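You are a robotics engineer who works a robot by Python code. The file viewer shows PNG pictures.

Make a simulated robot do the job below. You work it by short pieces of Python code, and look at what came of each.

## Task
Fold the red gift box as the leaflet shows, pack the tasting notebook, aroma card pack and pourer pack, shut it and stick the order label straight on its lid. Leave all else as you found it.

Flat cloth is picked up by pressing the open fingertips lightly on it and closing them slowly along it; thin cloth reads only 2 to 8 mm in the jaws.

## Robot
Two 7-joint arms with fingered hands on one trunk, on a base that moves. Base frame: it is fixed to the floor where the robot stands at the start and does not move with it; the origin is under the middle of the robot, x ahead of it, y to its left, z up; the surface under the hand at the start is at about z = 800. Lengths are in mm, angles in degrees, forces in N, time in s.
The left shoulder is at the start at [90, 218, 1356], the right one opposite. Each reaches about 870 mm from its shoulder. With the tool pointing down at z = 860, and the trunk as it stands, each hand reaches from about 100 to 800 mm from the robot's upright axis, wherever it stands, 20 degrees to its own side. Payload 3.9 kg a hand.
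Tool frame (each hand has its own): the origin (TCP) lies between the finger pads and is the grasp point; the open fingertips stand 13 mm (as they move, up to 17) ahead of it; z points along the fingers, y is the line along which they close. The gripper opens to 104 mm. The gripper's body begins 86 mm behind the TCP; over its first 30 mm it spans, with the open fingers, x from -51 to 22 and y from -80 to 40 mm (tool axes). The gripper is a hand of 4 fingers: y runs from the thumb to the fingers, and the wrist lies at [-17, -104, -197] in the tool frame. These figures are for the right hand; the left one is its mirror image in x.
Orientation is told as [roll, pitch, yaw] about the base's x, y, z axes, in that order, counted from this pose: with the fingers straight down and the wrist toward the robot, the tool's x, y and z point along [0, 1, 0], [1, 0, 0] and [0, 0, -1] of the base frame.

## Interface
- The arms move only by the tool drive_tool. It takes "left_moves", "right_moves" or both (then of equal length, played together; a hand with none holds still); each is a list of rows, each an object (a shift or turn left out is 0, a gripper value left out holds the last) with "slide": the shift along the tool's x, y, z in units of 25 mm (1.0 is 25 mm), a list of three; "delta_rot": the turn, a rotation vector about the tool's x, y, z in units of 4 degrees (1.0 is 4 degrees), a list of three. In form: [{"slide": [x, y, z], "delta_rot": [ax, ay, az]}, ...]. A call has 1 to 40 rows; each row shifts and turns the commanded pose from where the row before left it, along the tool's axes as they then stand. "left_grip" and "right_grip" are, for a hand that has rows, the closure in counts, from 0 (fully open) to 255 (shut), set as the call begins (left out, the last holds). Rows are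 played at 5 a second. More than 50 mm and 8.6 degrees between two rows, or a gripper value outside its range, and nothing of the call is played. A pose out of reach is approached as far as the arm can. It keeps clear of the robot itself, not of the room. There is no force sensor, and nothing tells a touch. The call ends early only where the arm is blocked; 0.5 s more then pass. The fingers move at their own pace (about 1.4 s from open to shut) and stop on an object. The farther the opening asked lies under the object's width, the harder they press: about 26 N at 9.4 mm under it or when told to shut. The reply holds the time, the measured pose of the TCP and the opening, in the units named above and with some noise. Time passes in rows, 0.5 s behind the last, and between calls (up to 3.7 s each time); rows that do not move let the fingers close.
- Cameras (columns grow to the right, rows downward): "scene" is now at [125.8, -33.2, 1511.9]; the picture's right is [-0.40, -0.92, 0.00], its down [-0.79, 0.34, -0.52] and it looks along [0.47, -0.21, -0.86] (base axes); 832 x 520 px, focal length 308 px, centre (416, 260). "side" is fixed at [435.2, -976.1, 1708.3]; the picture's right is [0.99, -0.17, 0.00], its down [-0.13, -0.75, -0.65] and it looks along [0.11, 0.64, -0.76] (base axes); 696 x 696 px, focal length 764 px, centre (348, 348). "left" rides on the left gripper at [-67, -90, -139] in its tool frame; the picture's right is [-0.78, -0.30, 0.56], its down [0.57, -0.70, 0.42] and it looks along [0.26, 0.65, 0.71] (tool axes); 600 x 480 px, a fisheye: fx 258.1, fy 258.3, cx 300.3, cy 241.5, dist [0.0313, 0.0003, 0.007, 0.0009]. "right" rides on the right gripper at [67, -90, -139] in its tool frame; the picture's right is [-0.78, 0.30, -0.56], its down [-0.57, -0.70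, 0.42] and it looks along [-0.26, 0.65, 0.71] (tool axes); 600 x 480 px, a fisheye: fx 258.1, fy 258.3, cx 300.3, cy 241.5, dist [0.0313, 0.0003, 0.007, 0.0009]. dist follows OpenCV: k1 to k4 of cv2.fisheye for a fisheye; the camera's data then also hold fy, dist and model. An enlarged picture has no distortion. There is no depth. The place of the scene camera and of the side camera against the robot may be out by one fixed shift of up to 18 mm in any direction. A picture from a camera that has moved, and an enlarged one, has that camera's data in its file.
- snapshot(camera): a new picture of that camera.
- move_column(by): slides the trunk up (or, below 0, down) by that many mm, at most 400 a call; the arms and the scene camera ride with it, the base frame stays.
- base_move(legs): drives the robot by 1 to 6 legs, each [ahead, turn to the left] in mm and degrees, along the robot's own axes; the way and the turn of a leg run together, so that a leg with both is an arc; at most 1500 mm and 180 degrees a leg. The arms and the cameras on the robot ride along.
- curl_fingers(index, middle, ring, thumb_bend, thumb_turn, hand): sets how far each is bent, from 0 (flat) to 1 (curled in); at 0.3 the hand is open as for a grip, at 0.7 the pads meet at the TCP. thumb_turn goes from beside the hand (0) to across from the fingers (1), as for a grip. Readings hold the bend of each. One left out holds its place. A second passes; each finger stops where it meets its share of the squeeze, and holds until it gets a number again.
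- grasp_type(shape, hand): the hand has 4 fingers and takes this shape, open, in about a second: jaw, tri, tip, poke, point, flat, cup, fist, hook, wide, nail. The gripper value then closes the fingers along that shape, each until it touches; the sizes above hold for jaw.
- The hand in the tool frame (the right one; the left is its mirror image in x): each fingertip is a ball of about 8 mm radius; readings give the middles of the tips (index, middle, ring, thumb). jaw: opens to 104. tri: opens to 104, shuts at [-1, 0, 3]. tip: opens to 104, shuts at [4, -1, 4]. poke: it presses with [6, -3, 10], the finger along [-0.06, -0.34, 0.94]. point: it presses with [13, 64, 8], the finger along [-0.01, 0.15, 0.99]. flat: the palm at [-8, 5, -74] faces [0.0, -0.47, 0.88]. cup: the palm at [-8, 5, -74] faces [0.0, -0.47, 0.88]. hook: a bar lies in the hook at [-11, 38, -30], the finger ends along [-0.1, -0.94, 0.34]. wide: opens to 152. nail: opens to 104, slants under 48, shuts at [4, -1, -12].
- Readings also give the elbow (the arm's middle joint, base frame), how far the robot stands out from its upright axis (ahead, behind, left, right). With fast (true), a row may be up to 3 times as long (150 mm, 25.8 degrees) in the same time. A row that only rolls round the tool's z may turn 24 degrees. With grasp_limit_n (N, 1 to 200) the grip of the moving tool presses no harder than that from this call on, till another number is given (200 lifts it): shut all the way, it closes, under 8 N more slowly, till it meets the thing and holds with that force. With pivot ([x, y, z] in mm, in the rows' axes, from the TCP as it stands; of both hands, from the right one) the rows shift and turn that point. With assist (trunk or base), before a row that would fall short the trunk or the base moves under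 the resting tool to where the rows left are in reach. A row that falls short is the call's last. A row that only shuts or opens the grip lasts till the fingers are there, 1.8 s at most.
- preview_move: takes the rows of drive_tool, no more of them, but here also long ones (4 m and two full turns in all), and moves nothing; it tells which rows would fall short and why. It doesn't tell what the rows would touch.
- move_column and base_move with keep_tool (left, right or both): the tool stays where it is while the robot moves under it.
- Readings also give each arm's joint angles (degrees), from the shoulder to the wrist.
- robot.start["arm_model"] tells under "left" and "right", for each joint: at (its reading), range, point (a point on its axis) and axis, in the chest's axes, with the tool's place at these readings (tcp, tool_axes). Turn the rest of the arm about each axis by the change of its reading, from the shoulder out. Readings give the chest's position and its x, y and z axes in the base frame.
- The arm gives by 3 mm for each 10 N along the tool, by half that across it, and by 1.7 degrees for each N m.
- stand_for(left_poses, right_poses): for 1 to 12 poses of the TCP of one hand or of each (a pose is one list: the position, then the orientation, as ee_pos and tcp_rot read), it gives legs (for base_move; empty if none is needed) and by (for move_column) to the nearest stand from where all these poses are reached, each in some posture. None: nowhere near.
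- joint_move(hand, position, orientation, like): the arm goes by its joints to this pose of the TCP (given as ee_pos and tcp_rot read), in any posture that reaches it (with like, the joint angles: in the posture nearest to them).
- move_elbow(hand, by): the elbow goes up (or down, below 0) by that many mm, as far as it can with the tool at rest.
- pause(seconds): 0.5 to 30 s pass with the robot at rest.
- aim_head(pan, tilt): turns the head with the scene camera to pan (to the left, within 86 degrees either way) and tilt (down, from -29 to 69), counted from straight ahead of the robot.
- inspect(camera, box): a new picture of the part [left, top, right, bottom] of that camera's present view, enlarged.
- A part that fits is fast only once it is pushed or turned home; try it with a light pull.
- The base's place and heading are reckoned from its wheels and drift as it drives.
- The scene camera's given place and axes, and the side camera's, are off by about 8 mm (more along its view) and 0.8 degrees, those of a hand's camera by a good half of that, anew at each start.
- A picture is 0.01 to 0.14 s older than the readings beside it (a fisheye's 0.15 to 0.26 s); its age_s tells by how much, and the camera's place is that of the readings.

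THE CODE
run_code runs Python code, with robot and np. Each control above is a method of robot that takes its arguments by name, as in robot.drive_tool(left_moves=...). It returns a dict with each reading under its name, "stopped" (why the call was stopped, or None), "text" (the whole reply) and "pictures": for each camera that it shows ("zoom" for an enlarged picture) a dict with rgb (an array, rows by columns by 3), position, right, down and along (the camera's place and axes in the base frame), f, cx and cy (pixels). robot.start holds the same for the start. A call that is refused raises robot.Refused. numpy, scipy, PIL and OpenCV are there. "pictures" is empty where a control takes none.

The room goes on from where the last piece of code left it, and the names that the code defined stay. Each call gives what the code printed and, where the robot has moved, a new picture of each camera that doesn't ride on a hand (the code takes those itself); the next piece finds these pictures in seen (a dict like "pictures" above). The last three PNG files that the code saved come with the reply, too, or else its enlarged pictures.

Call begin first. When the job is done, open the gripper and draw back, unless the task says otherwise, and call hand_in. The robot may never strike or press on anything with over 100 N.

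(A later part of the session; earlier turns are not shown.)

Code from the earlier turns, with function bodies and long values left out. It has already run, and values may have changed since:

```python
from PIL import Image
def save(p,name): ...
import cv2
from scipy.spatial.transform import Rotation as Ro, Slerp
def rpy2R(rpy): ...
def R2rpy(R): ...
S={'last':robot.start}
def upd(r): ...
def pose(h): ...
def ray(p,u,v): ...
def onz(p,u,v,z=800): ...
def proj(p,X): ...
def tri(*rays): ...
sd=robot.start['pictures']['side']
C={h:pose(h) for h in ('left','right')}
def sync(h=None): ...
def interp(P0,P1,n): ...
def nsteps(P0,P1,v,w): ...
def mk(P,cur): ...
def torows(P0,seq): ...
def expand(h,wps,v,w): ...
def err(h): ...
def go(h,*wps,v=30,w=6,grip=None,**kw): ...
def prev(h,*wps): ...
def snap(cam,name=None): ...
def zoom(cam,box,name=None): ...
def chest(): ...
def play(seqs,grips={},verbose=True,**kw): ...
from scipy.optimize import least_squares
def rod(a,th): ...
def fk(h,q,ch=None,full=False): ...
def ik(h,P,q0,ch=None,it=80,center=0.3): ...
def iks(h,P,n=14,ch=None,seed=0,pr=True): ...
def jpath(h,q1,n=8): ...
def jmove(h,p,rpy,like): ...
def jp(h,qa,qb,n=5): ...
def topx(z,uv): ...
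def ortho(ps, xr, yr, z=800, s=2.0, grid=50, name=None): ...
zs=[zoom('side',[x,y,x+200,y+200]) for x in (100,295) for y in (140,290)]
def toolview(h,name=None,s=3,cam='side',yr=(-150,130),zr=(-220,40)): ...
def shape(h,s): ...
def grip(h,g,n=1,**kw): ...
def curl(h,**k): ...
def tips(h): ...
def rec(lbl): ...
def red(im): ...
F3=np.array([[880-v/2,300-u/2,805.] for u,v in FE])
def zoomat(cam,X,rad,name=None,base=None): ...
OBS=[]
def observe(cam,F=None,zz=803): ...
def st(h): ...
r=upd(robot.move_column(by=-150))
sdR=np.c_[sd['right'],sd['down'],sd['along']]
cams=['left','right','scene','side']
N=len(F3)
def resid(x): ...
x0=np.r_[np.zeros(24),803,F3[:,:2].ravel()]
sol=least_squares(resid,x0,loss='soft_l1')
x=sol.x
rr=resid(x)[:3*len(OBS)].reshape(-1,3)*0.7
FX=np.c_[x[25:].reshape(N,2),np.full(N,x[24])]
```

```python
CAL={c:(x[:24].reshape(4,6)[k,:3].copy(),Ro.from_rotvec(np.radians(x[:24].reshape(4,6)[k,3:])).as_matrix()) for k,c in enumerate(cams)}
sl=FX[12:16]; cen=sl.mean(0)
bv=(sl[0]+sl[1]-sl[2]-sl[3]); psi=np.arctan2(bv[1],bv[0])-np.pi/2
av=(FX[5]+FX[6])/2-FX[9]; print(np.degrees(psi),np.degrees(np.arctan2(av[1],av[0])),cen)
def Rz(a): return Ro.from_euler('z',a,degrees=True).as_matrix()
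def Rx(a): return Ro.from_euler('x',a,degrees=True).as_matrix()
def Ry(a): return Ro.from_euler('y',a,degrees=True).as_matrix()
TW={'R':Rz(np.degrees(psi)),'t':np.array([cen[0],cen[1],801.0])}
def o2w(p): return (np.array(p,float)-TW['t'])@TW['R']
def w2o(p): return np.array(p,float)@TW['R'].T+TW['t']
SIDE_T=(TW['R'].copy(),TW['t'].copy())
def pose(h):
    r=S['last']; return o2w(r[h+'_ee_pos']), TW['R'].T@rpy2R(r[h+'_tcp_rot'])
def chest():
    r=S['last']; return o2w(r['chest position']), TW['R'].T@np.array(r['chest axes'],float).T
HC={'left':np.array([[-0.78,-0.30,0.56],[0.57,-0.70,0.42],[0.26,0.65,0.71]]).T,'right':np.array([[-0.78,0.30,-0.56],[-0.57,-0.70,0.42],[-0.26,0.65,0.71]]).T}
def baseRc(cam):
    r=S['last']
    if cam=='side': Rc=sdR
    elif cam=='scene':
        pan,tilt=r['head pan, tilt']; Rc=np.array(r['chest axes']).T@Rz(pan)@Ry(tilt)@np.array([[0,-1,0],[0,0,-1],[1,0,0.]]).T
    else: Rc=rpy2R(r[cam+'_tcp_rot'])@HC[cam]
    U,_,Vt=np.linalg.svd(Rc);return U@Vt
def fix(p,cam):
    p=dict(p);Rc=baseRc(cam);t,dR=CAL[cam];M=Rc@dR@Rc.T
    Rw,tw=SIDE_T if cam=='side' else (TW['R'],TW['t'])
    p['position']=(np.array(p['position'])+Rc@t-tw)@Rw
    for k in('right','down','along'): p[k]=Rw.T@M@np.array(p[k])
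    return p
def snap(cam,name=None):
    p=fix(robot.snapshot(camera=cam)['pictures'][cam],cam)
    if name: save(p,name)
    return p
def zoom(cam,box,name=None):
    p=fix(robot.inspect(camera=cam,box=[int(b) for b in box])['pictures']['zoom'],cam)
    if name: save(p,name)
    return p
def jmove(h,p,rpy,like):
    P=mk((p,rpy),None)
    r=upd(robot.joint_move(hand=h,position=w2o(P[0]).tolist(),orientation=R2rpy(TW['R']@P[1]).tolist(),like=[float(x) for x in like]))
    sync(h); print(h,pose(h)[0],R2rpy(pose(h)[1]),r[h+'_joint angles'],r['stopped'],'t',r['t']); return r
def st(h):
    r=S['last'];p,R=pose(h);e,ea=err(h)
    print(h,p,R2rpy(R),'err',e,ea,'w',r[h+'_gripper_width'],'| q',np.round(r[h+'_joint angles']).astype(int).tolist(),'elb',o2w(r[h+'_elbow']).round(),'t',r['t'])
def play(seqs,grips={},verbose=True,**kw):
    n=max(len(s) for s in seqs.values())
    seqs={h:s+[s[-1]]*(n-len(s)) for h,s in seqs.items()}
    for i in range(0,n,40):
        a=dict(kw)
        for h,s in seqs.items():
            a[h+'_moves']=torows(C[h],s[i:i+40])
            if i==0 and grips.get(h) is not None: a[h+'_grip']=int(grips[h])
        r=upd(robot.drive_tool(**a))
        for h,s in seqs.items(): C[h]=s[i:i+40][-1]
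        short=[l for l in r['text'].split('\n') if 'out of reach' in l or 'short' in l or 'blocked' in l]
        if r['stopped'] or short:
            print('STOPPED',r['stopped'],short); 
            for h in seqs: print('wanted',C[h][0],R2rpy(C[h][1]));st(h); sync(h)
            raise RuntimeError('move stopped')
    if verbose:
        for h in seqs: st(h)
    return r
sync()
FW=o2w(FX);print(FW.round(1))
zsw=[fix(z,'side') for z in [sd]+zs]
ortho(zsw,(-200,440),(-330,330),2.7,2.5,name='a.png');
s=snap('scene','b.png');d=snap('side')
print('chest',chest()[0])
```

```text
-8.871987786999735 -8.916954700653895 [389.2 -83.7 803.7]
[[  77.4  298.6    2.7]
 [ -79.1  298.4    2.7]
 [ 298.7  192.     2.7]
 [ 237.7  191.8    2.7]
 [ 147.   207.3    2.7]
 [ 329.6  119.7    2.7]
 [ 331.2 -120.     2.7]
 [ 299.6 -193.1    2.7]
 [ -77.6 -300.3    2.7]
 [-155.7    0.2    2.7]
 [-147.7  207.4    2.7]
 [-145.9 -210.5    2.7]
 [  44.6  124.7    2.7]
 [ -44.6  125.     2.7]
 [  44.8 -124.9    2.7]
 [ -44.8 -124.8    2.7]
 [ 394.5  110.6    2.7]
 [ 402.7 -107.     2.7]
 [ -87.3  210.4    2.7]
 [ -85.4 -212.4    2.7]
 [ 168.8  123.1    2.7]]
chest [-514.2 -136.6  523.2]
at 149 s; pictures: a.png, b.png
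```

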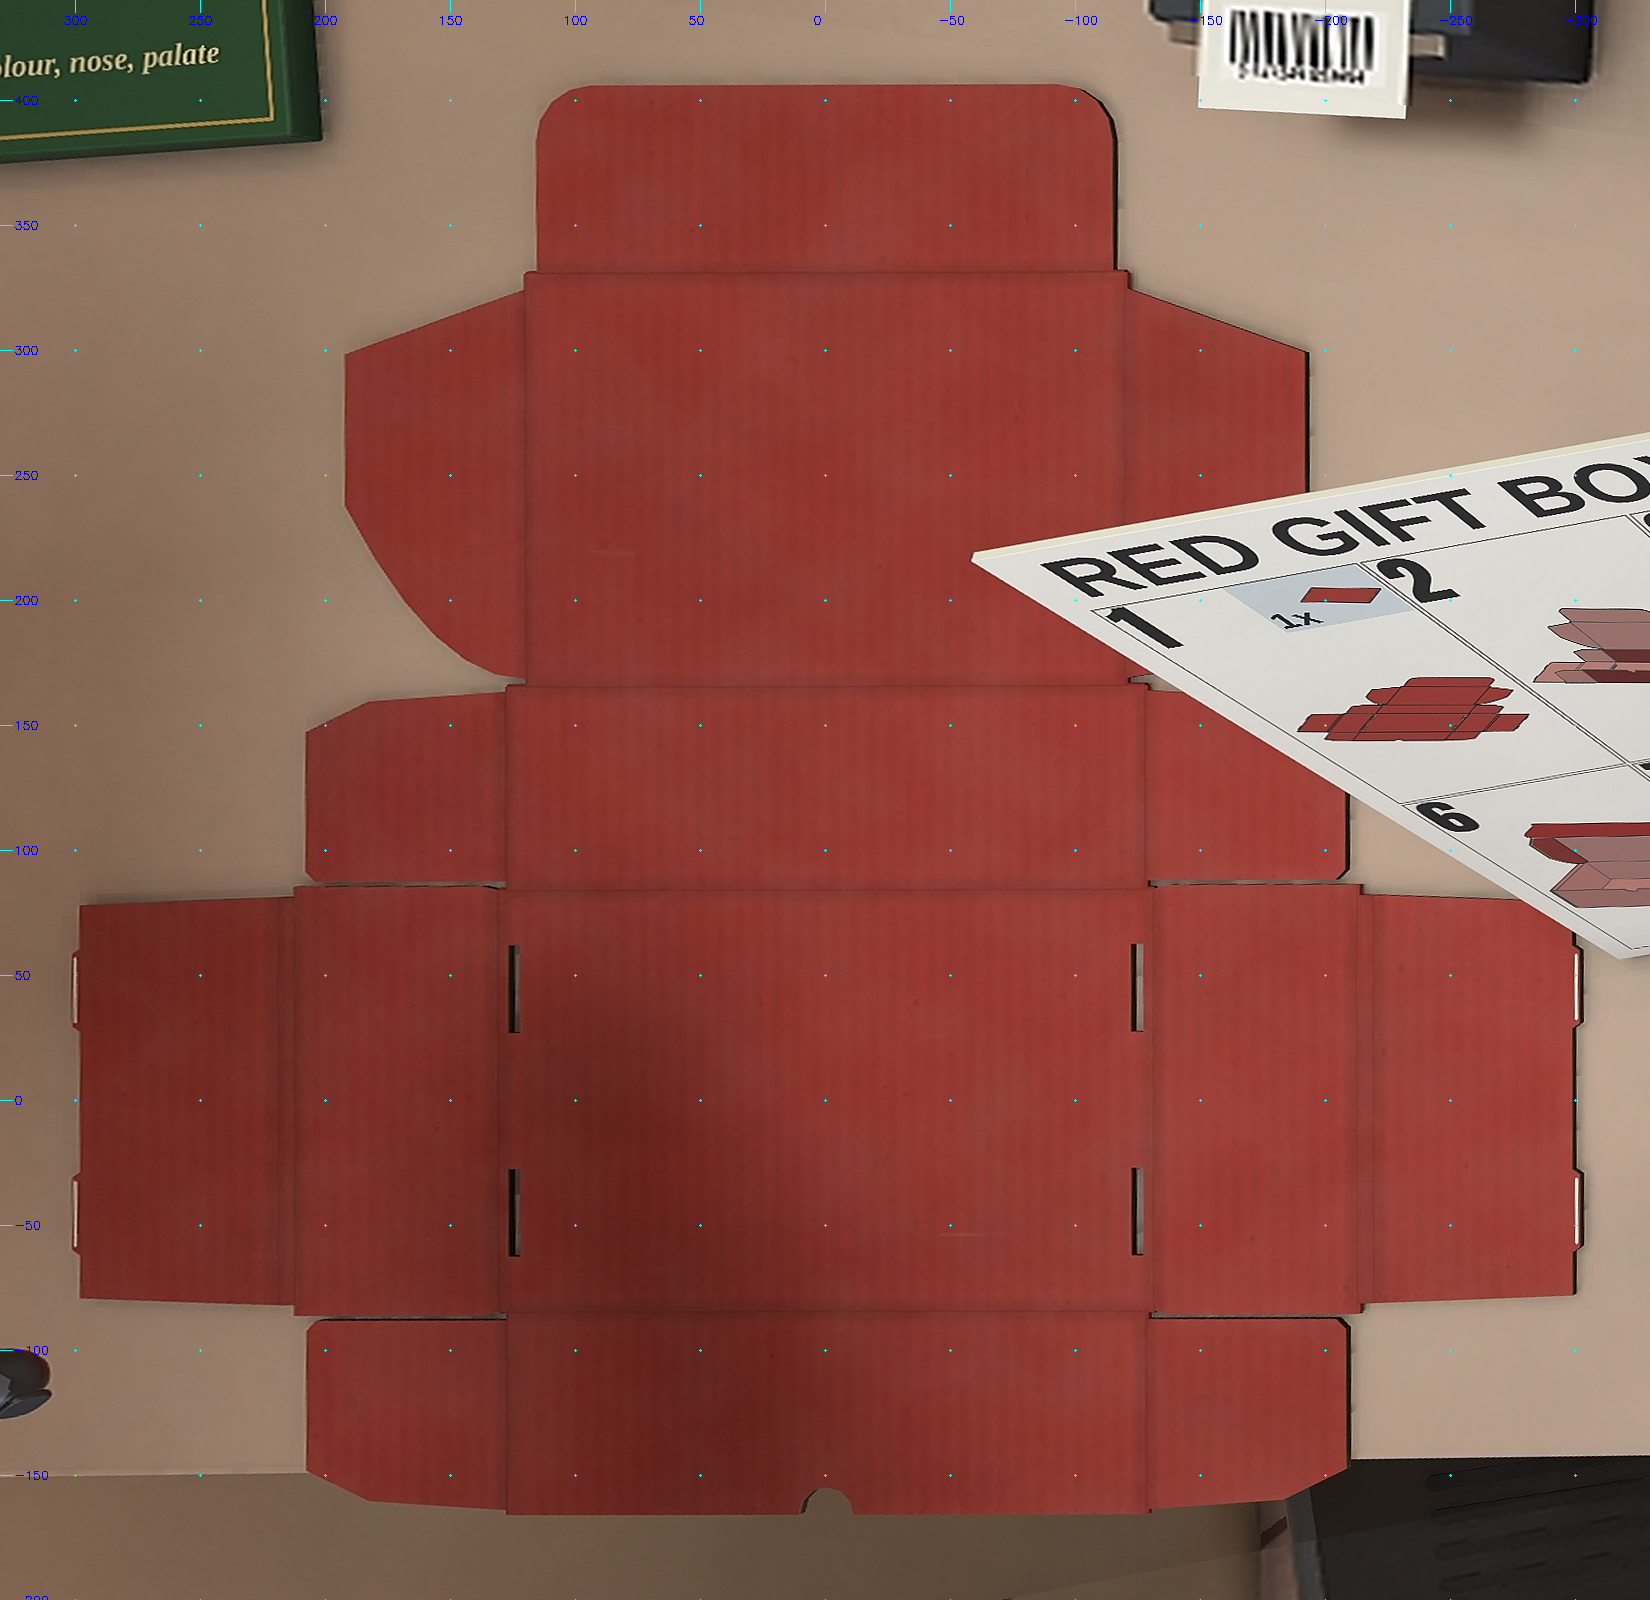

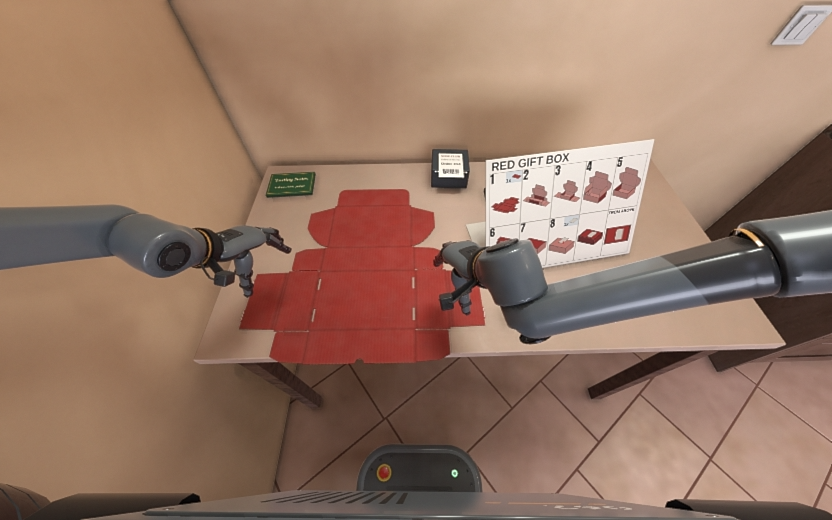

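```python
print('leaf TL',tri(ray(s,486,160),ray(d,366,325)))
print('leaf BL',onz(d,254,470,0)); print('leaf BR',onz(s,632,253,0),'TR at z268',onz(s,655,139,268))
print('foot',onz(s,467,224,0))
for n,uv in dict(FL=(269,164),NL=(194,360),NR=(785,343)).items(): print(n,onz(s,*uv,0))
print('side FL',onz(d,523,154,0),onz(d,169,161,0))
print('floor/wall',onz(s,290,405,-801),onz(s,274,490,-801),onz(d,105,388,-801),onz(d,10,388,-801))
o1,d1=ray(s,215,85);o2,d2=ray(d,540,80)
t=np.linalg.solve(np.c_[d1[:2],-d2[:2]],(o2-o1)[:2]);print('corner',(o1+d1*t[0])[:2])
st('left');st('right')
```

```text
leaf TL (array([ 207.1, -293. ,  266.9]), [0.20586263647855219, 0.2058626364786002])
leaf BL [  56.8 -318.1    0. ]
leaf BR [ 134.8 -748.8    0. ] TR at z268 [ 278.1 -709.   268. ]
foot [ 251.3 -291.    -0. ]
FL [547.1 388.2   0. ]
NL [-151.8  379.     0. ]
NR [ -131.7 -1000.3     0. ]
side FL [541.2 386.4   0. ] [-152.2  379.5   -0. ]
floor/wall [-110.3  438.6 -801. ] [-417.2  434.  -801. ] [-485.4  433.9 -801. ] [-751.8  439.3 -801. ]
corner [561.1 443.3]
left [-15.7 179.1 168.3] [  0.8   0.  -20.5] err [0. 0. 0.] [0. 0. 0.] w 95.9 | q [83, 94, -120, 106, -90, 11, -173] elb [-332.  349.  600.] t 125.2
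right [ -58.5 -208.   169.3] [-0.2 -0.2 19.1] err [0. 0. 0.] [0. 0. 0.] w 103.7 | q [72, 63, -108, 130, 14, -54, 96] elb [-225. -564.  520.] t 125.2
at 149 s; pictures: none, as the robot has not moved
```

```python
r=upd(robot.move_column(by=120));sync()
r=upd(robot.base_move(legs=[[0,-23.6],[98,0],[0,24.7]])); sync(); print(r['stopped'],r['robot x, y, heading'],chest()[0],np.degrees(np.arctan2(chest()[1][1,0],chest()[1][0,0])))
r=upd(robot.move_column(by=-90));sync()
st('left');st('right')
REFW=[red(ortho(zsw,(f[0]-20,f[0]+20),(f[1]-20,f[1]+20),2.7,4,grid=0)) for f in FW]
def findfeat(cam,idx,F=None):
    F=FW if F is None else F
    base=snap(cam);A=[];B=[]
    for i in idx:
        f=F[i];z=zoomat(cam,f,55,base=base)
        if z is None: continue
        im=red(ortho(z,(f[0]-45,f[0]+45),(f[1]-45,f[1]+45),2.7,4,grid=0))
        m=cv2.matchTemplate(im,REFW[i],cv2.TM_CCOEFF_NORMED);_,sc_,_,loc=cv2.minMaxLoc(m)
        if sc_<0.85 or min(loc)==0 or max(loc)>=m.shape[0]-1: continue
        A.append(FW[i][:2]);B.append([f[0]+25-loc[1]/4,f[1]+25-loc[0]/4])
    A=np.array(A);B=np.array(B);a=A-A.mean(0);b=B-B.mean(0)
    th=np.degrees(np.arctan2((a[:,0]*b[:,1]-a[:,1]*b[:,0]).sum(),(a*b).sum()));R=Rz(th)[:2,:2];t=B.mean(0)-R@A.mean(0)
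    print(cam,len(A),'shift',t,'rot %.2f'%th,'res',np.abs(A@R.T+t-B).max().round(1)); return t,th
t1=findfeat('scene',[0,2,5,6,7,9,10,12,13,14,15,17]); t2=findfeat('right',[0,1,2,5,9,10,12,13,14,15])
Image.fromarray(seen['side']['rgb'][:10,:10]).save('a.png')
```

```text
None [-55.9, -193.1, -8.5] [-423.  -176.9  641.7] 0.41290100619634984
left [ 66.2 151.1 197.9] [  0.9   0.1 -19.1] err [0. 0. 0.] [0. 0. 0.] w 95.9 | q [83, 95, -120, 106, -90, 11, -173] elb [-252.  313.  629.] t 159.4
right [  33.8 -238.8  199.3] [-0.2 -0.3 20.5] err [0. 0. 0.] [0. 0. 0.] w 103.7 | q [73, 63, -108, 131, 15, -54, 96] elb [-120. -594.  546.] t 159.4
scene 12 shift [-0.6  1.4] rot -0.01 res 0.6
right 8 shift [-1.9  2.7] rot -0.02 res 17.5
at 170 s; pictures: scene, side, a.png
```

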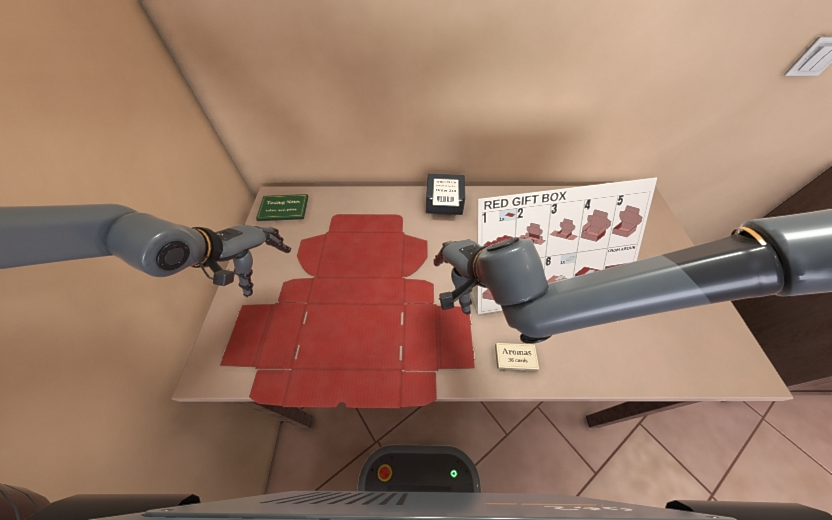

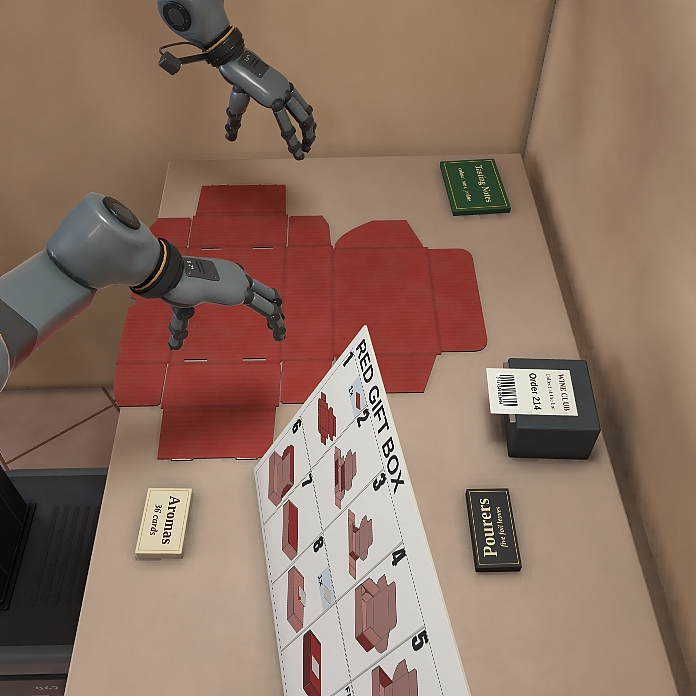

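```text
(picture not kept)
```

```python
TW['t']=TW['t']+TW['R']@np.r_[t1[0],0];sync()
def tp(tip,X,R):
    R=rpy2R(R) if np.array(R).shape==(3,) else R
    return (np.array(X,float)-R@np.array(tip,float),R)
def track(h,seq,q0=None,every=1,ch=None):
    q=np.array(S['last'][h+'_joint angles']) if q0 is None else np.array(q0)
    for k,P in enumerate(seq):
        q,e,mg,pts=ik(h,P,q,ch,it=25,center=0.1)
        if k%every==0 or e>2 or k==len(seq)-1: print(k,q.round(),'e%.0f mg%.0f'%(e,mg),'el',pts[3].round(),'wr',pts[5].round())
    return q
FLAT={'left':np.array([11.4,97.7,-12.]),'right':np.array([-11.4,97.7,-12.])}
def frontpt(th,r,y,off=9.4):
    t=np.radians(th);return np.array([-84.5-r*np.cos(t)-off*np.sin(t),y,1.4+r*np.sin(t)-off*np.cos(t)])
P0=tp(FLAT['left'],[-180,50,-14],[0,-20,-15])
o=iks('left',P0)
Ph=mk(([35,-55,16],[0,0,75]),None)
o2=iks('right',Ph)
```

```text
[-32.5  58.1 -58.9 106.8  83.8  41.9 -52.1] margin 33 elbow [-481.9  266.5  406.2] wrist [-423.1  120.8   90.3]
[ -9.3  61.7 -87.2  84.9 -95.6 -58.3 152. ] margin 20 elbow [-396.1  284.2  389.9] wrist [-423.1  120.7   90.4]
[-57.   20.6 -21.8  93.7  -2.7  23.2   2.2] margin 9 elbow [-600.8   99.7  388.1] wrist [-423.1  120.8   90.3]
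[ -59.5    0.3    5.4  104.9  103.1  -35.6 -113.5] margin 6 elbow [-597.2   11.4  376.9] wrist [-423.1  120.7   90.3]
[ 29.7  12.5 -64.2  78.1  41.7 -43.9 -15.7] margin 36 elbow [-188.8 -423.   306.8] wrist [  24.2 -160.3  212.5]
[  40.5   16.1  -67.8   59.3 -107.5   34.3  140.7] margin 31 elbow [-142.6 -429.7  342.6] wrist [  24.2 -160.2  212.5]
[  89.9   -1.1 -136.8   60.7 -132.6   -8.2 -110.2] margin 10 elbow [ -64.3 -294.4  516.4] wrist [  24.2 -160.2  212.5]
at 170 s; pictures: none, as the robot has not moved
```

```python
PL=tp(FLAT['left'],[-120,70,170],[0,-15,-15])
o=iks('left',PL)
for oo in o[:3]: print(); jpath('left',oo[0],6)
print('right'); PR=mk(([10,-100,130],[0,0,70]),None)
o2=iks('right',PR)
track('right',expand('right',[PR],30,6),every=2);
```

```text
[-10.6 100.9 -79.7 130.8 -81.7 -49.8 141.4] margin 13 elbow [-367.7  334.1  576.4] wrist [-353.4  138.1  296. ]

0.00 [ 65.5 149.5 196.5] [  0.9   0.  -19.1] wr [-28.6 196.8 393.4] el [-252.4  312.3  625.2]
0.20 [ 24.1  87.3 177.2] [-42.4  20.2  28.3] wr [-90.3 190.4 338.8] el [-269.1  321.6  599.7]
0.40 [ -2.8  85.7 174.3] [-59.9  67.9  70.5] wr [-158.3  181.5  302.7] el [-292.   328.6  581.5]
0.60 [-58.  116.  149.7] [  68.9   55.7 -111.6] wr [-227.6  169.8  284.7] el [-318.2  332.9  571.7]
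0.80 [-143.4  117.   122.6] [ 46.1   7.4 -71.3] wr [-293.8  155.2  283.2] el [-344.3  334.7  570.4]
1.00 [-211.1   82.6  133.1] [  0. -15. -15.] wr [-353.4  138.1  296. ] el [-367.7  334.1  576.4]
right
[ 26.1  27.1 -59.9 108.8  36.  -58.6  -0.1] margin 35 elbow [-201.4 -497.6  317.7] wrist [  -9.9 -203.9  326.5]
[  98.1   26.2 -123.9   91.6 -110.     4.7 -142.5] margin 23 elbow [ -42.9 -404.6  602.3] wrist [  -9.9 -203.9  326.5]
[ 100.7   24.1 -124.6   92.7 -123.9    4.9 -125.2] margin 22 elbow [ -44.1 -390.4  612.6] wrist [  -9.9 -203.9  326.5]
[  22.7   22.3  -41.5   93.6 -132.6   61.   153.4] margin 19 elbow [-211.  -482.   306.5] wrist [  -9.9 -203.9  326.5]
0 [  66.   62. -102.  129.   15.  -53.   88.] e0 mg15 el [-128. -599.  522.] wr [ -56. -285.  388.]
2 [ 57.  57. -94. 125.  17. -49.  72.] e0 mg19 el [-132. -591.  481.] wr [ -48. -270.  372.]
4 [ 53.  51. -89. 121.  22. -46.  57.] e0 mg23 el [-130. -575.  453.] wr [ -37. -251.  357.]
6 [ 52.  46. -88. 116.  29. -42.  42.] e0 mg28 el [-123. -553.  434.] wr [ -24. -229.  342.]
8 [ 53.  40. -87. 110.  39. -39.  26.] e0 mg34 el [-112. -526.  423.] wr [ -10. -204.  327.]
at 170 s; pictures: none, as the robot has not moved
```

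```python
PL=tp(FLAT['left'],[-140,70,120],[0,-15,-15])
for seed in ([-32,58,-59,107,84,42,-52],[-9,62,-87,85,-95,-58,152],[-57,20,-22,94,-3,23,2]):
    q,e,mg,pts=ik('left',PL,seed);print(q,e,mg,pts[3]);jpath('left',q,7)
```

```text
[-14.2  93.1 -72.9 141.5 114.6  51.  -62.8] 3.2561158711216646e-13 2.4792004534498346 [-378.5  334.5  538.5]
0.00 [ 65.5 149.5 196.5] [  0.9   0.  -19.1] wr [-28.6 196.8 393.4] el [-252.4  312.3  625.2]
0.17 [-12.2  54.4 183.7] [-34.6  29.3  11.4] wr [-53.1 174.2 367.7] el [-260.1  319.1  600. ]
0.33 [-43.8  -5.1 206. ] [-50.2  74.7  37.9] wr [-78.8 172.5 336.6] el [-274.6  325.4  577. ]
0.50 [-44.4 -12.3 214.9] [  97.5   55.  -139.7] wr [-120.6  181.5  295.3] el [-295.1  330.4  558.1]
0.67 [-56.7  19.8 184.9] [  78.6    7.9 -114.6] wr [-189.   185.7  254.3] el [-320.4  333.8  544.7]
0.83 [-116.5   60.9  129.1] [ 42.4 -22.9 -71.8] wr [-279.8  172.5  232.6] el [-348.9  335.2  537.9]
1.00 [-231.1   82.6   83.1] [  0. -15. -15.] wr [-373.4  138.2  245.9] el [-378.5  334.5  538.5]
[-15.9  90.6 -76.5 120.7 -85.5 -49.5 141.7] 2.773848179905249e-13 23.313966218029364 [-387.   333.1  527. ]
0.00 [ 65.5 149.5 196.5] [  0.9   0.  -19.1] wr [-28.6 196.8 393.4] el [-252.4  312.3  625.2]
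0.17 [ 31.7  94.8 168.6] [-35.7  14.   20.8] wr [-74.9 191.6 339.2] el [-258.7  319.   598.4]
0.33 [  9.6  78.3 157.3] [-57.7  50.2  53.6] wr [-129.5  184.5  295.8] el [-272.8  325.2  573.1]
0.50 [-25.1  96.9 135.6] [  40.6   80.7 -166.3] wr [-189.6  175.5  264.5] el [-294.1  330.2  551.5]
0.67 [-89.3 116.8 100.8] [  63.6   38.5 -100.3] wr [-252.1  164.6  246. ] el [-321.5  333.5  535.6]
0.83 [-168.9  109.1   76.1] [ 39.7   1.1 -64.5] wr [-314.2  152.   240.1] el [-353.2  334.6  527.1]
1.00 [-231.1   82.6   83.1] [  0. -15. -15.] wr [-373.4  138.1  246. ] el [-387.   333.1  527. ]
[-66.   30.8 -14.1 124.2 -30.1   6.1  36.6] 57.25030922001614 0.0 [-621.7  139.3  444.7]
0.00 [ 65.5 149.5 196.5] [  0.9   0.  -19.1] wr [-28.6 196.8 393.4] el [-252.4  312.3  625.2]
0.17 [ -2.9  -0.8 147.9] [-35.2  20.3   4.4] wr [-58.2 122.2 325.8] el [-224.4  309.6  559.3]
0.33 [ -54.4 -120.4  152.9] [-63.3  60.6  20.7] wr [-107.2   55.3  280. ] el [-242.   304.   473.4]
0.50 [ -63.9 -169.6  174.4] [ 103.8   69.4 -135.6] wr [-153.5   15.5  261.4] el [-309.9  288.6  397.9]
0.67 [ -59.3 -139.4  167.2] [  78.9   19.3 -116.9] wr [-192.    18.2  253.2] el [-414.5  257.2  360. ]
0.83 [-89.7 -48.9 130.1] [ 44.6 -17.5 -77.2] wr [-244.6   65.1  243.5] el [-529.   207.   375.7]
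1.00 [-181.5   77.4  101.1] [  1.8 -20.7 -17.4] wr [-337.9  137.7  248.6] el [-621.7  139.3  444.7]
at 170 s; pictures: none, as the robot has not moved
```

```python
ch=(chest()[0]+[0,0,60],chest()[1])
def frontP(th,r=62,y=50,pitch=None):
    if pitch is None: pitch=np.interp(th,[0,60,150],[-15,-10,10])
    return tp(FLAT['left'],frontpt(th,r,y),[0,pitch,-15])
seq=[PL,tp(FLAT['left'],[-190,50,-14],[0,-15,-15])]+[frontP(t) for t in range(0,161,20)]
for seed in ([-14,93,-73,141,115,51,-63],[-16,90,-76,120,-85,-49,141]):
    track('left',seq,seed,ch=ch);print()
```

```text
0 [-14.  82. -73. 129. 112.  48. -62.] e0 mg15 el [-390.  326.  544.] wr [-373.  138.  246.]
1 [-17.  56. -76.  97.  95.  48. -52.] e0 mg47 el [-428.  265.  433.] wr [-423.  118.  112.]
2 [-16.  57. -71. 100. 100.  42. -56.] e0 mg44 el [-418.  269.  435.] wr [-380.  118.  118.]
3 [-17.  61. -68. 107. 106.  41. -62.] e0 mg37 el [-420.  283.  455.] wr [-376.  117.  147.]
4 [-17.  66. -67. 114. 114.  40. -67.] e0 mg30 el [-413.  295.  473.] wr [-364.  116.  174.]
5 [-14.  70. -67. 118. 123.  40. -72.] e0 mg26 el [-398.  306.  488.] wr [-346.  115.  197.]
6 [ -6.  74. -69. 123. 139.  39. -81.] e0 mg21 el [-369.  316.  506.] wr [-315.  112.  225.]
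7 [  4.  77. -73. 124. 154.  39. -87.] e0 mg10 el [-335.  320.  518.] wr [-280.  108.  245.]
8 [ 23.  77. -87. 122. 164.  40. -88.] e9 mg0 el [-282.  316.  531.] wr [-244.  106.  255.]
9 [  53.   69. -116.  119.  164.   43.  -74.] e37 mg0 el [-190.  284.  554.] wr [-205.  104.  256.]
10 [  67.   56. -133.  114.  164.   44.  -58.] e41 mg0 el [-124.  231.  564.] wr [-182.  101.  245.]

0 [-14.  80. -77. 108. -88. -47. 144.] e0 mg28 el [-395.  323.  533.] wr [-373.  138.  246.]
1 [-11.  55. -83.  74. -98. -52. 155.] e0 mg17 el [-406.  261.  422.] wr [-423.  118.  112.]
2 [ -8.  56. -82.  77. -95. -48. 154.] e0 mg18 el [-388.  267.  426.] wr [-380.  118.  118.]
3 [ -9.  61. -81.  85. -91. -46. 149.] e0 mg23 el [-392.  282.  446.] wr [-376.  117.  147.]
4 [-10.  65. -79.  92. -87. -44. 144.] e0 mg28 el [-393.  294.  465.] wr [-364.  116.  174.]
5 [-11.  69. -77.  98. -82. -41. 139.] e0 mg33 el [-393.  302.  480.] wr [-345.  115.  197.]
6 [-12.  71. -72. 105. -71. -35. 128.] e0 mg39 el [-394.  309.  494.] wr [-315.  112.  225.]
7 [-12.  72. -69. 109. -56. -32. 113.] e0 mg35 el [-391.  311.  499.] wr [-280.  108.  245.]
8 [ -8.  72. -70. 112. -38. -32.  99.] e0 mg32 el [-378.  312.  497.] wr [-245.  105.  256.]
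9 [ -3.  71. -72. 113. -23. -34.  87.] e0 mg31 el [-358.  310.  491.] wr [-211.  101.  259.]
10 [  0.  69. -72. 111. -15. -34.  81.] e0 mg33 el [-348.  304.  478.] wr [-189.   98.  248.]
at 170 s; pictures: none, as the robot has not moved
```

```python
r=upd(robot.move_column(by=60));sync()
go('right',([10,-130,200],[0,0,60]),grip=110)
shape('left','flat')
jmove('left',PL[0],PL[1],[-14,80,-77,108,-88,-47,144])
go('right',([35,-55,120],[0,0,75]),([35,-55,26],None),v=25)
for zt in (21,19,17,16,15,14,13):
    go('right',([35,-55,zt],None),verbose=False)
    print(zt,pose('right')[0],tips('right')[:,2],S['last']['right_fingertips'])
```

```text
right [   8.7 -129.5  199.6] [-0.1  0.  60.1] err [-1.3  0.5 -0.4] [-0.  -0.1  0.1] w 58.7 | q [75, 44, -113, 113, 16, -28, 72] elb [ -73. -521.  581.] t 175.4
left [-231.5   82.    83. ] [  0.  -14.8 -14.7] [-15.4, 79.1, -75.3, 107.6, -88.5, -46.8, 144.0] None t 182.6
right [ 33.8 -56.8  26.8] [ 0.   0.3 75.3] err [-1.2 -1.8  0.8] [-0.3  0.1  0.3] w 58.7 | q [62, 11, -120, 62, 23, -2, 57] elb [ -90. -385.  465.] t 184.9
21 [ 35.  -54.9  21.7] [17.5 17.4 21.1 19.3] [[10.3, 37.6, 4.0], [-11.2, 37.0, 4.1], [-32.8, 37.9, 0.3], [0.3, -37.8, 2.6]]
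19 [ 34.4 -54.6  20.1] [16.  15.9 19.7 17.6] [[10.3, 37.6, 4.0], [-11.2, 37.0, 4.1], [-32.8, 37.9, 0.3], [0.3, -37.8, 2.6]]
17 [ 34.5 -55.7  17.9] [13.8 13.7 17.5 15.4] [[10.3, 37.6, 4.0], [-11.2, 37.0, 4.1], [-32.8, 37.9, 0.3], [0.3, -37.8, 2.6]]
16 [ 35.3 -55.4  15.5] [11.4 11.3 15.1 13. ] [[10.3, 37.6, 4.0], [-11.2, 37.0, 4.1], [-32.8, 37.9, 0.3], [0.3, -37.8, 2.6]]
15 [ 35.  -54.5  14.4] [10.3 10.2 14.  11.9] [[10.3, 37.6, 4.0], [-11.2, 37.0, 4.1], [-32.8, 37.9, 0.3], [0.3, -37.8, 2.6]]
14 [ 34.7 -56.2  14.6] [10.5 10.4 14.2 12.1] [[10.3, 37.6, 4.0], [-11.2, 37.0, 4.1], [-32.8, 37.9, 0.3], [0.3, -37.8, 2.6]]
13 [ 34.9 -55.8  14.3] [10.2 10.2 14.  11.8] [[10.3, 37.6, 4.0], [-11.2, 37.0, 4.1], [-32.8, 37.9, 0.3], [0.3, -37.8, 2.6]]
at 188 s; pictures: scene, side
```

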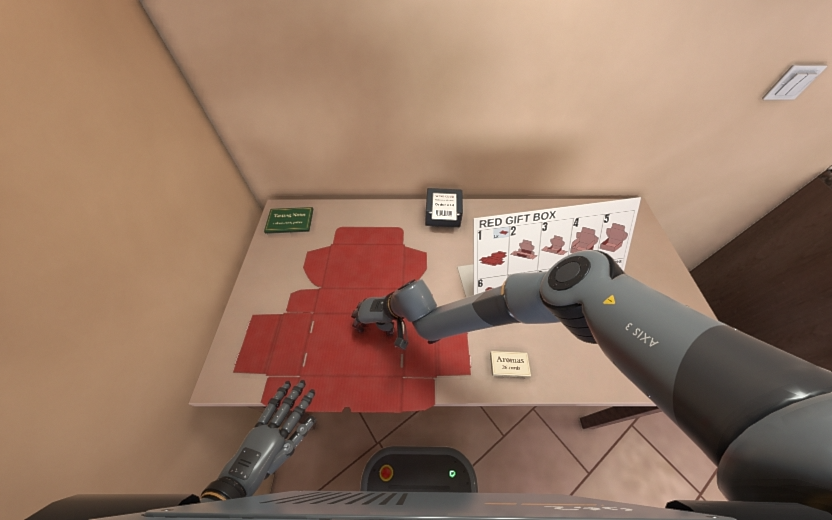

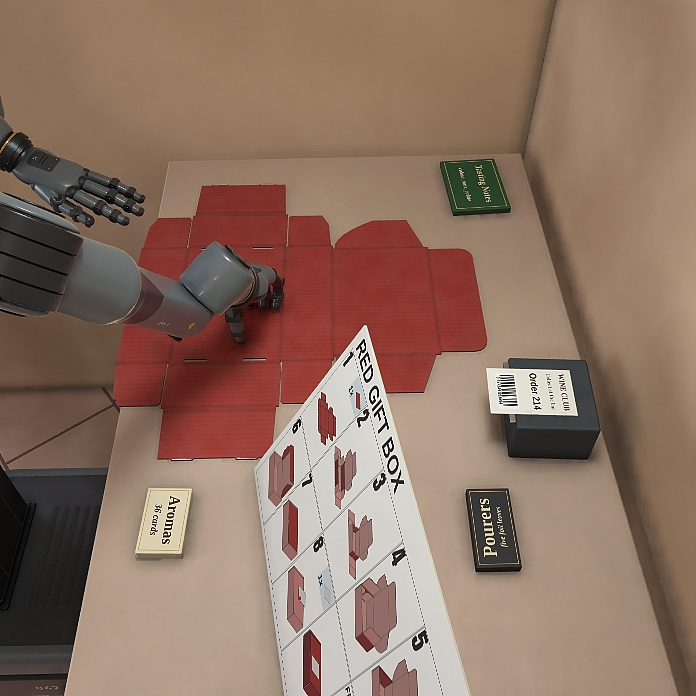

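```python
go('right',([35,-55,11.5],None))
Rl=[0,-15,-15]
go('left',tp(FLAT['left'],[-195,50,40],Rl),tp(FLAT['left'],[-195,50,-26],Rl),v=25)
go('left',tp(FLAT['left'],[-159,50,-26],Rl),v=10)
print(tips('left'))
go('left',tp(FLAT['left'],[-158,50,-5],Rl),tp(FLAT['left'],[-156,50,10],Rl),frontP(25,66),frontP(40,62),v=5)
print(tips('left'))
zoomat('side',[-100,0,30],200,'a.png');snap('left','b.png');
```

```text
right [ 34.9 -55.6  14.1] [-0.   0.1 75.3] err [-0.1 -0.6  2.6] [-0.1  0.   0.3] w 58.1 | q [60, 9, -121, 58, 24, 0, 56] elb [ -97. -380.  454.] t 188.7
left [-284.2   63.6  -62.8] [  0.1 -15.2 -15.3] err [1.9 1.  0.1] [ 0.  -0.2 -0.3] w 0.1 | q [-12, 52, -81, 69, -102, -51, 158] elb [-412.  250.  413.] t 190.5
left [-253.4   62.6  -62.2] [  0.2 -15.6 -15.7] err [-3.3  0.   0.7] [ 0.  -0.6 -0.7] w 0.1 | q [-10, 52, -80, 70, -101, -48, 158] elb [-398.  256.  414.] t 191.8
[[-174.4   22.9  -13.1]
 [-158.2   47.3  -17.3]
 [-159.2   76.3  -13.4]
 [-224.9   11.2   -2.6]]
left [-233.8   64.5    1.7] [ -0.2 -11.6 -14.9] err [-2.8  1.4 -0.8] [-0.2  0.1  0. ] w 0.1 | q [-13, 64, -76, 91, -90, -42, 144] elb [-401.  290.  466.] t 195.7
[[-151.2   25.1   44.7]
 [-136.1   50.5   36.8]
 [-139.2   78.4   40.1]
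 [-200.7   12.8   58.5]]
at 196 s; pictures: scene, side, a.png, b.png
```

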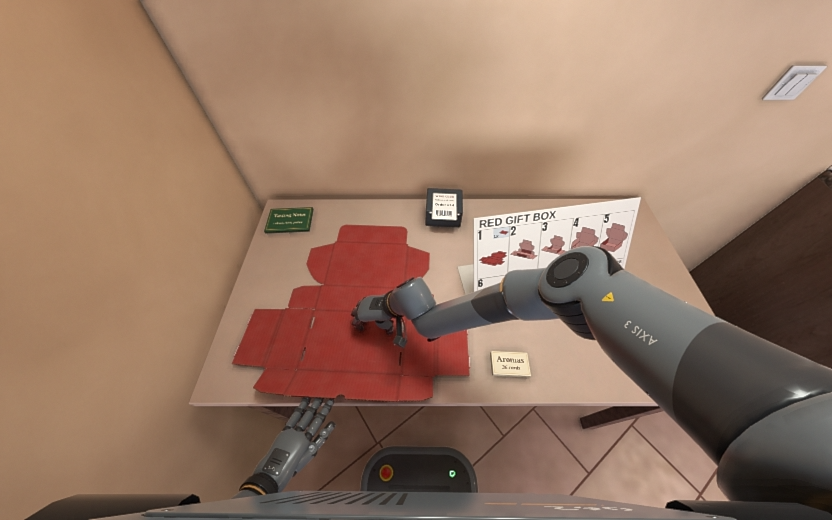

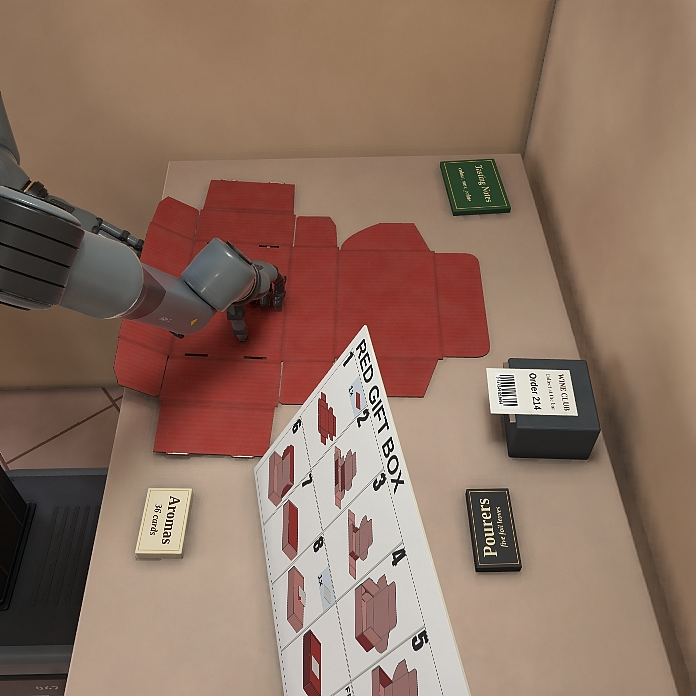

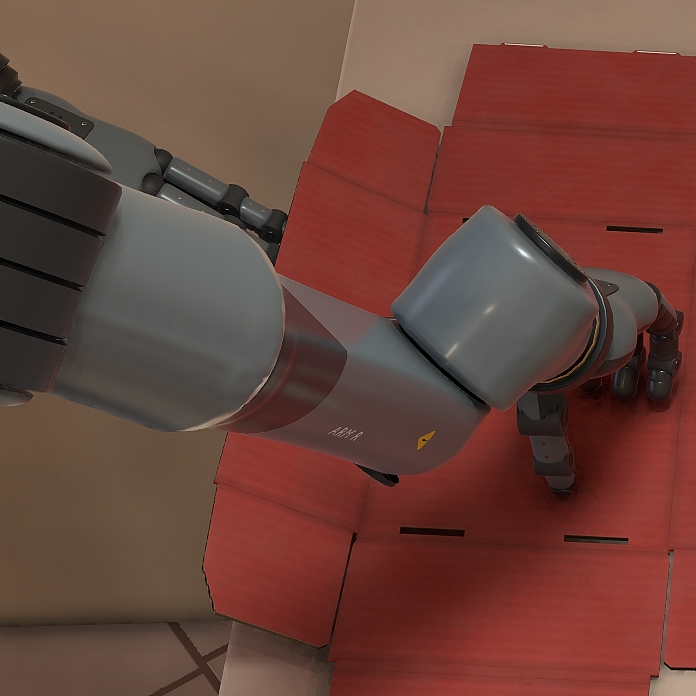

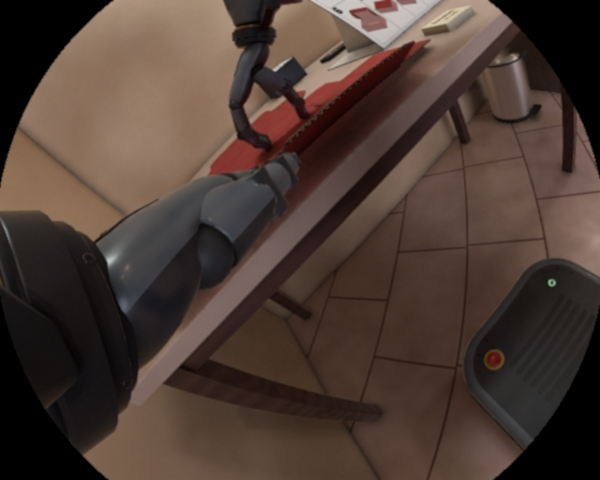

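```python
st('right');print(S['last']['right_fingertips'],tips('right'))
pr=snap('right','a.png')
zc=zoom('scene',[220,280,480,420],'b.png')
zd=zoom('side',[100,160,330,390],'c.png')
```

```text
right [ 37.  -54.5  17.9] [-0.1  0.5 75.2] err [2.  0.5 6.4] [-0.5  0.   0.2] w 59.9 | q [61, 9, -122, 58, 25, -1, 57] elb [ -93. -378.  459.] t 195.7
[[10.0, 37.4, 3.7], [-10.7, 37.1, 4.7], [-32.8, 37.9, 0.3], [-0.2, -37.1, 3.8]] [[ 36.9 -15.8  13.9]
 [ 56.8 -21.4  12.9]
 [ 78.4 -26.2  17.3]
 [ 27.7 -90.4  14.4]]
at 196 s; pictures: a.png, b.png, c.png
```

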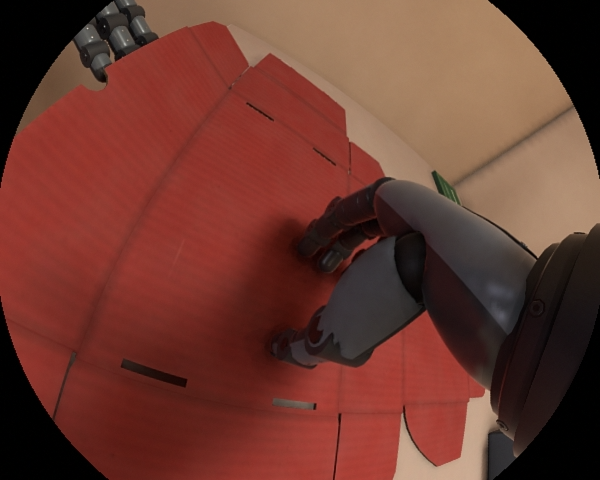

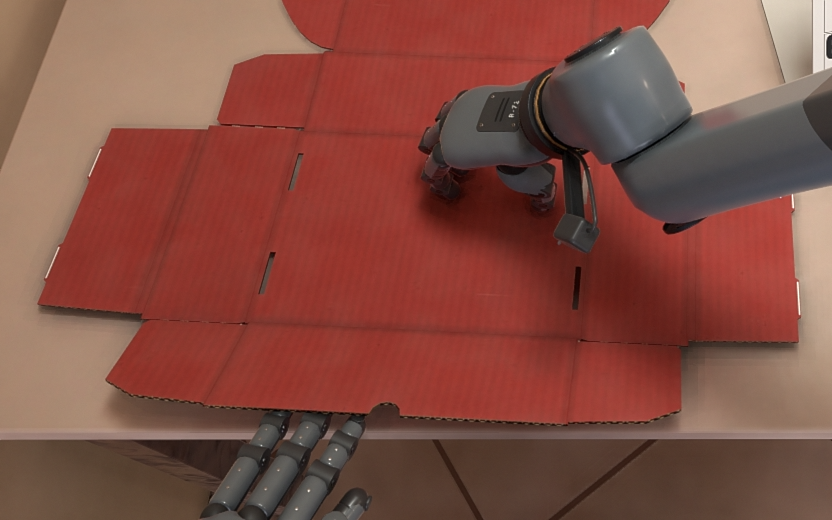

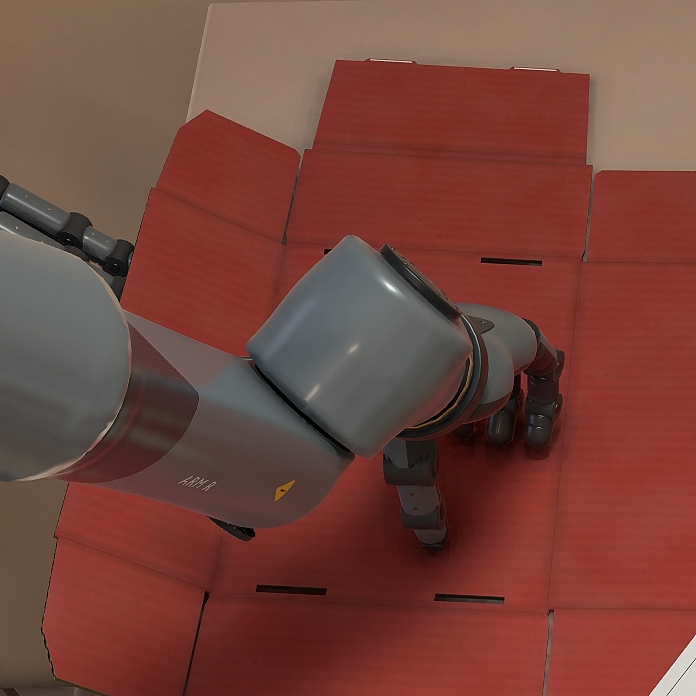

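```python
go('left',frontP(25,66),tp(FLAT['left'],[-156,50,10],Rl),tp(FLAT['left'],[-160,50,-10],Rl),tp(FLAT['left'],[-200,50,-20],Rl),v=8)
go('right',([35,-55,60],None),([20,-130,150],[0,0,75]),grip=110)
TH=2.8
def mir(P,s): return [(a,b*s) for a,b in P]
PAN={'base':(None,None,None,[(-84.5,131),(84.5,131),(84.5,-131),(-84.5,-131)]),
 'front':('base',(-84.5,0),(0,1,0),[(-84.5,128),(-165.5,128),(-165.5,-128),(-84.5,-128)]),
 'back':('base',(84.5,0),(0,-1,0),[(84.5,128),(166,128),(166,-128),(84.5,-128)]),
 'lid':('back',(166,0),(0,-1,0),[(166,120),(331,120),(331,-120),(166,-120)]),
 'tuck':('lid',(331,0),(0,-1,0),[(331,115.5),(385,115.5),(400,109),(406,95),(406,-95),(400,-109),(385,-115.5),(331,-115.5)])}
for nm,sg in (('L',1),('R',-1)):
    PAN['fe'+nm]=('front',(0,128*sg),(sg,0,0),mir([(-87.5,128),(-87.5,204),(-91.5,208.5),(-147.5,208.5),(-159.5,183),(-163,128)],sg))
    PAN['be'+nm]=('back',(0,128*sg),(sg,0,0),mir([(87.5,128),(87.5,204),(91.5,208.5),(147.5,208.5),(159.5,183),(163,128)],sg))
    PAN['out'+nm]=('base',(0,131*sg),(sg,0,0),mir([(-85.5,131),(-85.5,213),(85.5,213),(85.5,131)],sg))
    PAN['sp'+nm]=('out'+nm,(0,213*sg),(sg,0,0),mir([(-81.5,213),(-81.5,219),(81.5,219),(81.5,213)],sg))
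    PAN['in'+nm]=('sp'+nm,(0,219*sg),(sg,0,0),mir([(-81.5,219),(-78.5,299),(-61,299),(-59,302),(-31,302),(-29,299),(29,299),(31,302),(59,302),(61,299),(78.5,299),(81.5,219)],sg))
    PAN['du'+nm]=('lid',(0,120*sg),(sg,0,0),mir([(168,120),(170,132),(177,145),(187,157),(201,168),(218,180),(238,192.5),(299,192.5),(324,120)],sg))
B=dict(x=0,y=0,z=0,yaw=0,pitch=0,roll=0,**{k:0. for k in PAN if k!='base'})
def ptf(name,b=None):
    b=b or B;par,hp,ax,_=PAN[name]
    if par is None: return Rz(b['yaw'])@Ry(b['pitch'])@Rx(b['roll']),np.array([b['x'],b['y'],b['z']+TH/2])
    R,t=ptf(par,b);Ri=rod(np.array(ax,float),np.radians(b[name]));p=np.array([hp[0],hp[1],0.])
    return R@Ri,t+R@(p-Ri@p)
def bp(name,a,b_,n=0,b=None,**kw):
    bb=dict(b or B);bb.update(kw);R,t=ptf(name,bb);return t+R@np.array([a,b_,n],float)
def overlay(p,name=None,b=None,only=None,scale=1,pts=None):
    im=cv2.resize(p['rgb'],None,fx=scale,fy=scale,interpolation=cv2.INTER_CUBIC) if scale!=1 else p['rgb'].copy()
    for k in (only or PAN):
        R,t=ptf(k,b);P=np.array(PAN[k][3],float);P=np.c_[P,np.zeros(len(P))]@R.T+t
        Q=np.vstack([np.linspace(P[i],P[(i+1)%len(P)],8) for i in range(len(P))])
        if ((Q-p['position'])@p['along']).min()<5: continue
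        uv=(proj(p,Q)+0.5)*scale-0.5
        cv2.polylines(im,[np.int32(np.clip(uv,-5000,5000)*16)],False,(0,255,255),1,cv2.LINE_AA,4)
    if pts is not None:
        for uv in (proj(p,pts)+0.5)*scale-0.5: cv2.circle(im,(int(uv[0]),int(uv[1])),3,(255,255,0),-1)
    if name: Image.fromarray(im).save(name)
    return im
def fitb(obs,free,b=None,apply=True):
    b=dict(b or B);x0=np.array([b[k] for k in free],float)
    rays=[ray(p,*uv) for p,uv,_ in obs]
    def f(x):
        bb=dict(b);bb.update(zip(free,x))
        return np.concatenate([np.cross(bp(*q,b=bb)-o,d) for (o,d),(_,_,q) in zip(rays,obs)]+[(x-x0)*0.003])
    so=least_squares(f,x0);r_=np.linalg.norm(f(so.x)[:3*len(obs)].reshape(-1,3),axis=1)
    print({k:round(float(v),1) for k,v in zip(free,so.x)},'res',r_)
    if apply: B.update(zip(free,map(float,so.x)))
t,th=findfeat('side',[0,1,2,4,5,6,12,13,17])
B.update(x=t[0],y=t[1],yaw=th)
zc=zoom('scene',[220,270,480,430]);overlay(zc,'a.png',scale=1.5)
snap('left','b.png');
```

```text
left [-293.3   64.1  -57. ] [  0.3 -15.4 -15.3] err [-2.2  1.5 -0.1] [ 0.2 -0.5 -0.2] w 0.1 | q [-14, 53, -80, 71, -102, -52, 157] elb [-414.  254.  419.] t 199.1
right [  18.4 -128.7  150.3] [ 0.   0.2 75.2] err [-1.6  1.3  0.3] [-0.2  0.1  0.2] w 58.6 | q [76, 38, -119, 100, 19, -11, 60] elb [ -63. -493.  573.] t 200.9
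side 7 shift [5.6 1.5] rot -1.85 res 0.8
at 201 s; pictures: scene, side, a.png, b.png
```

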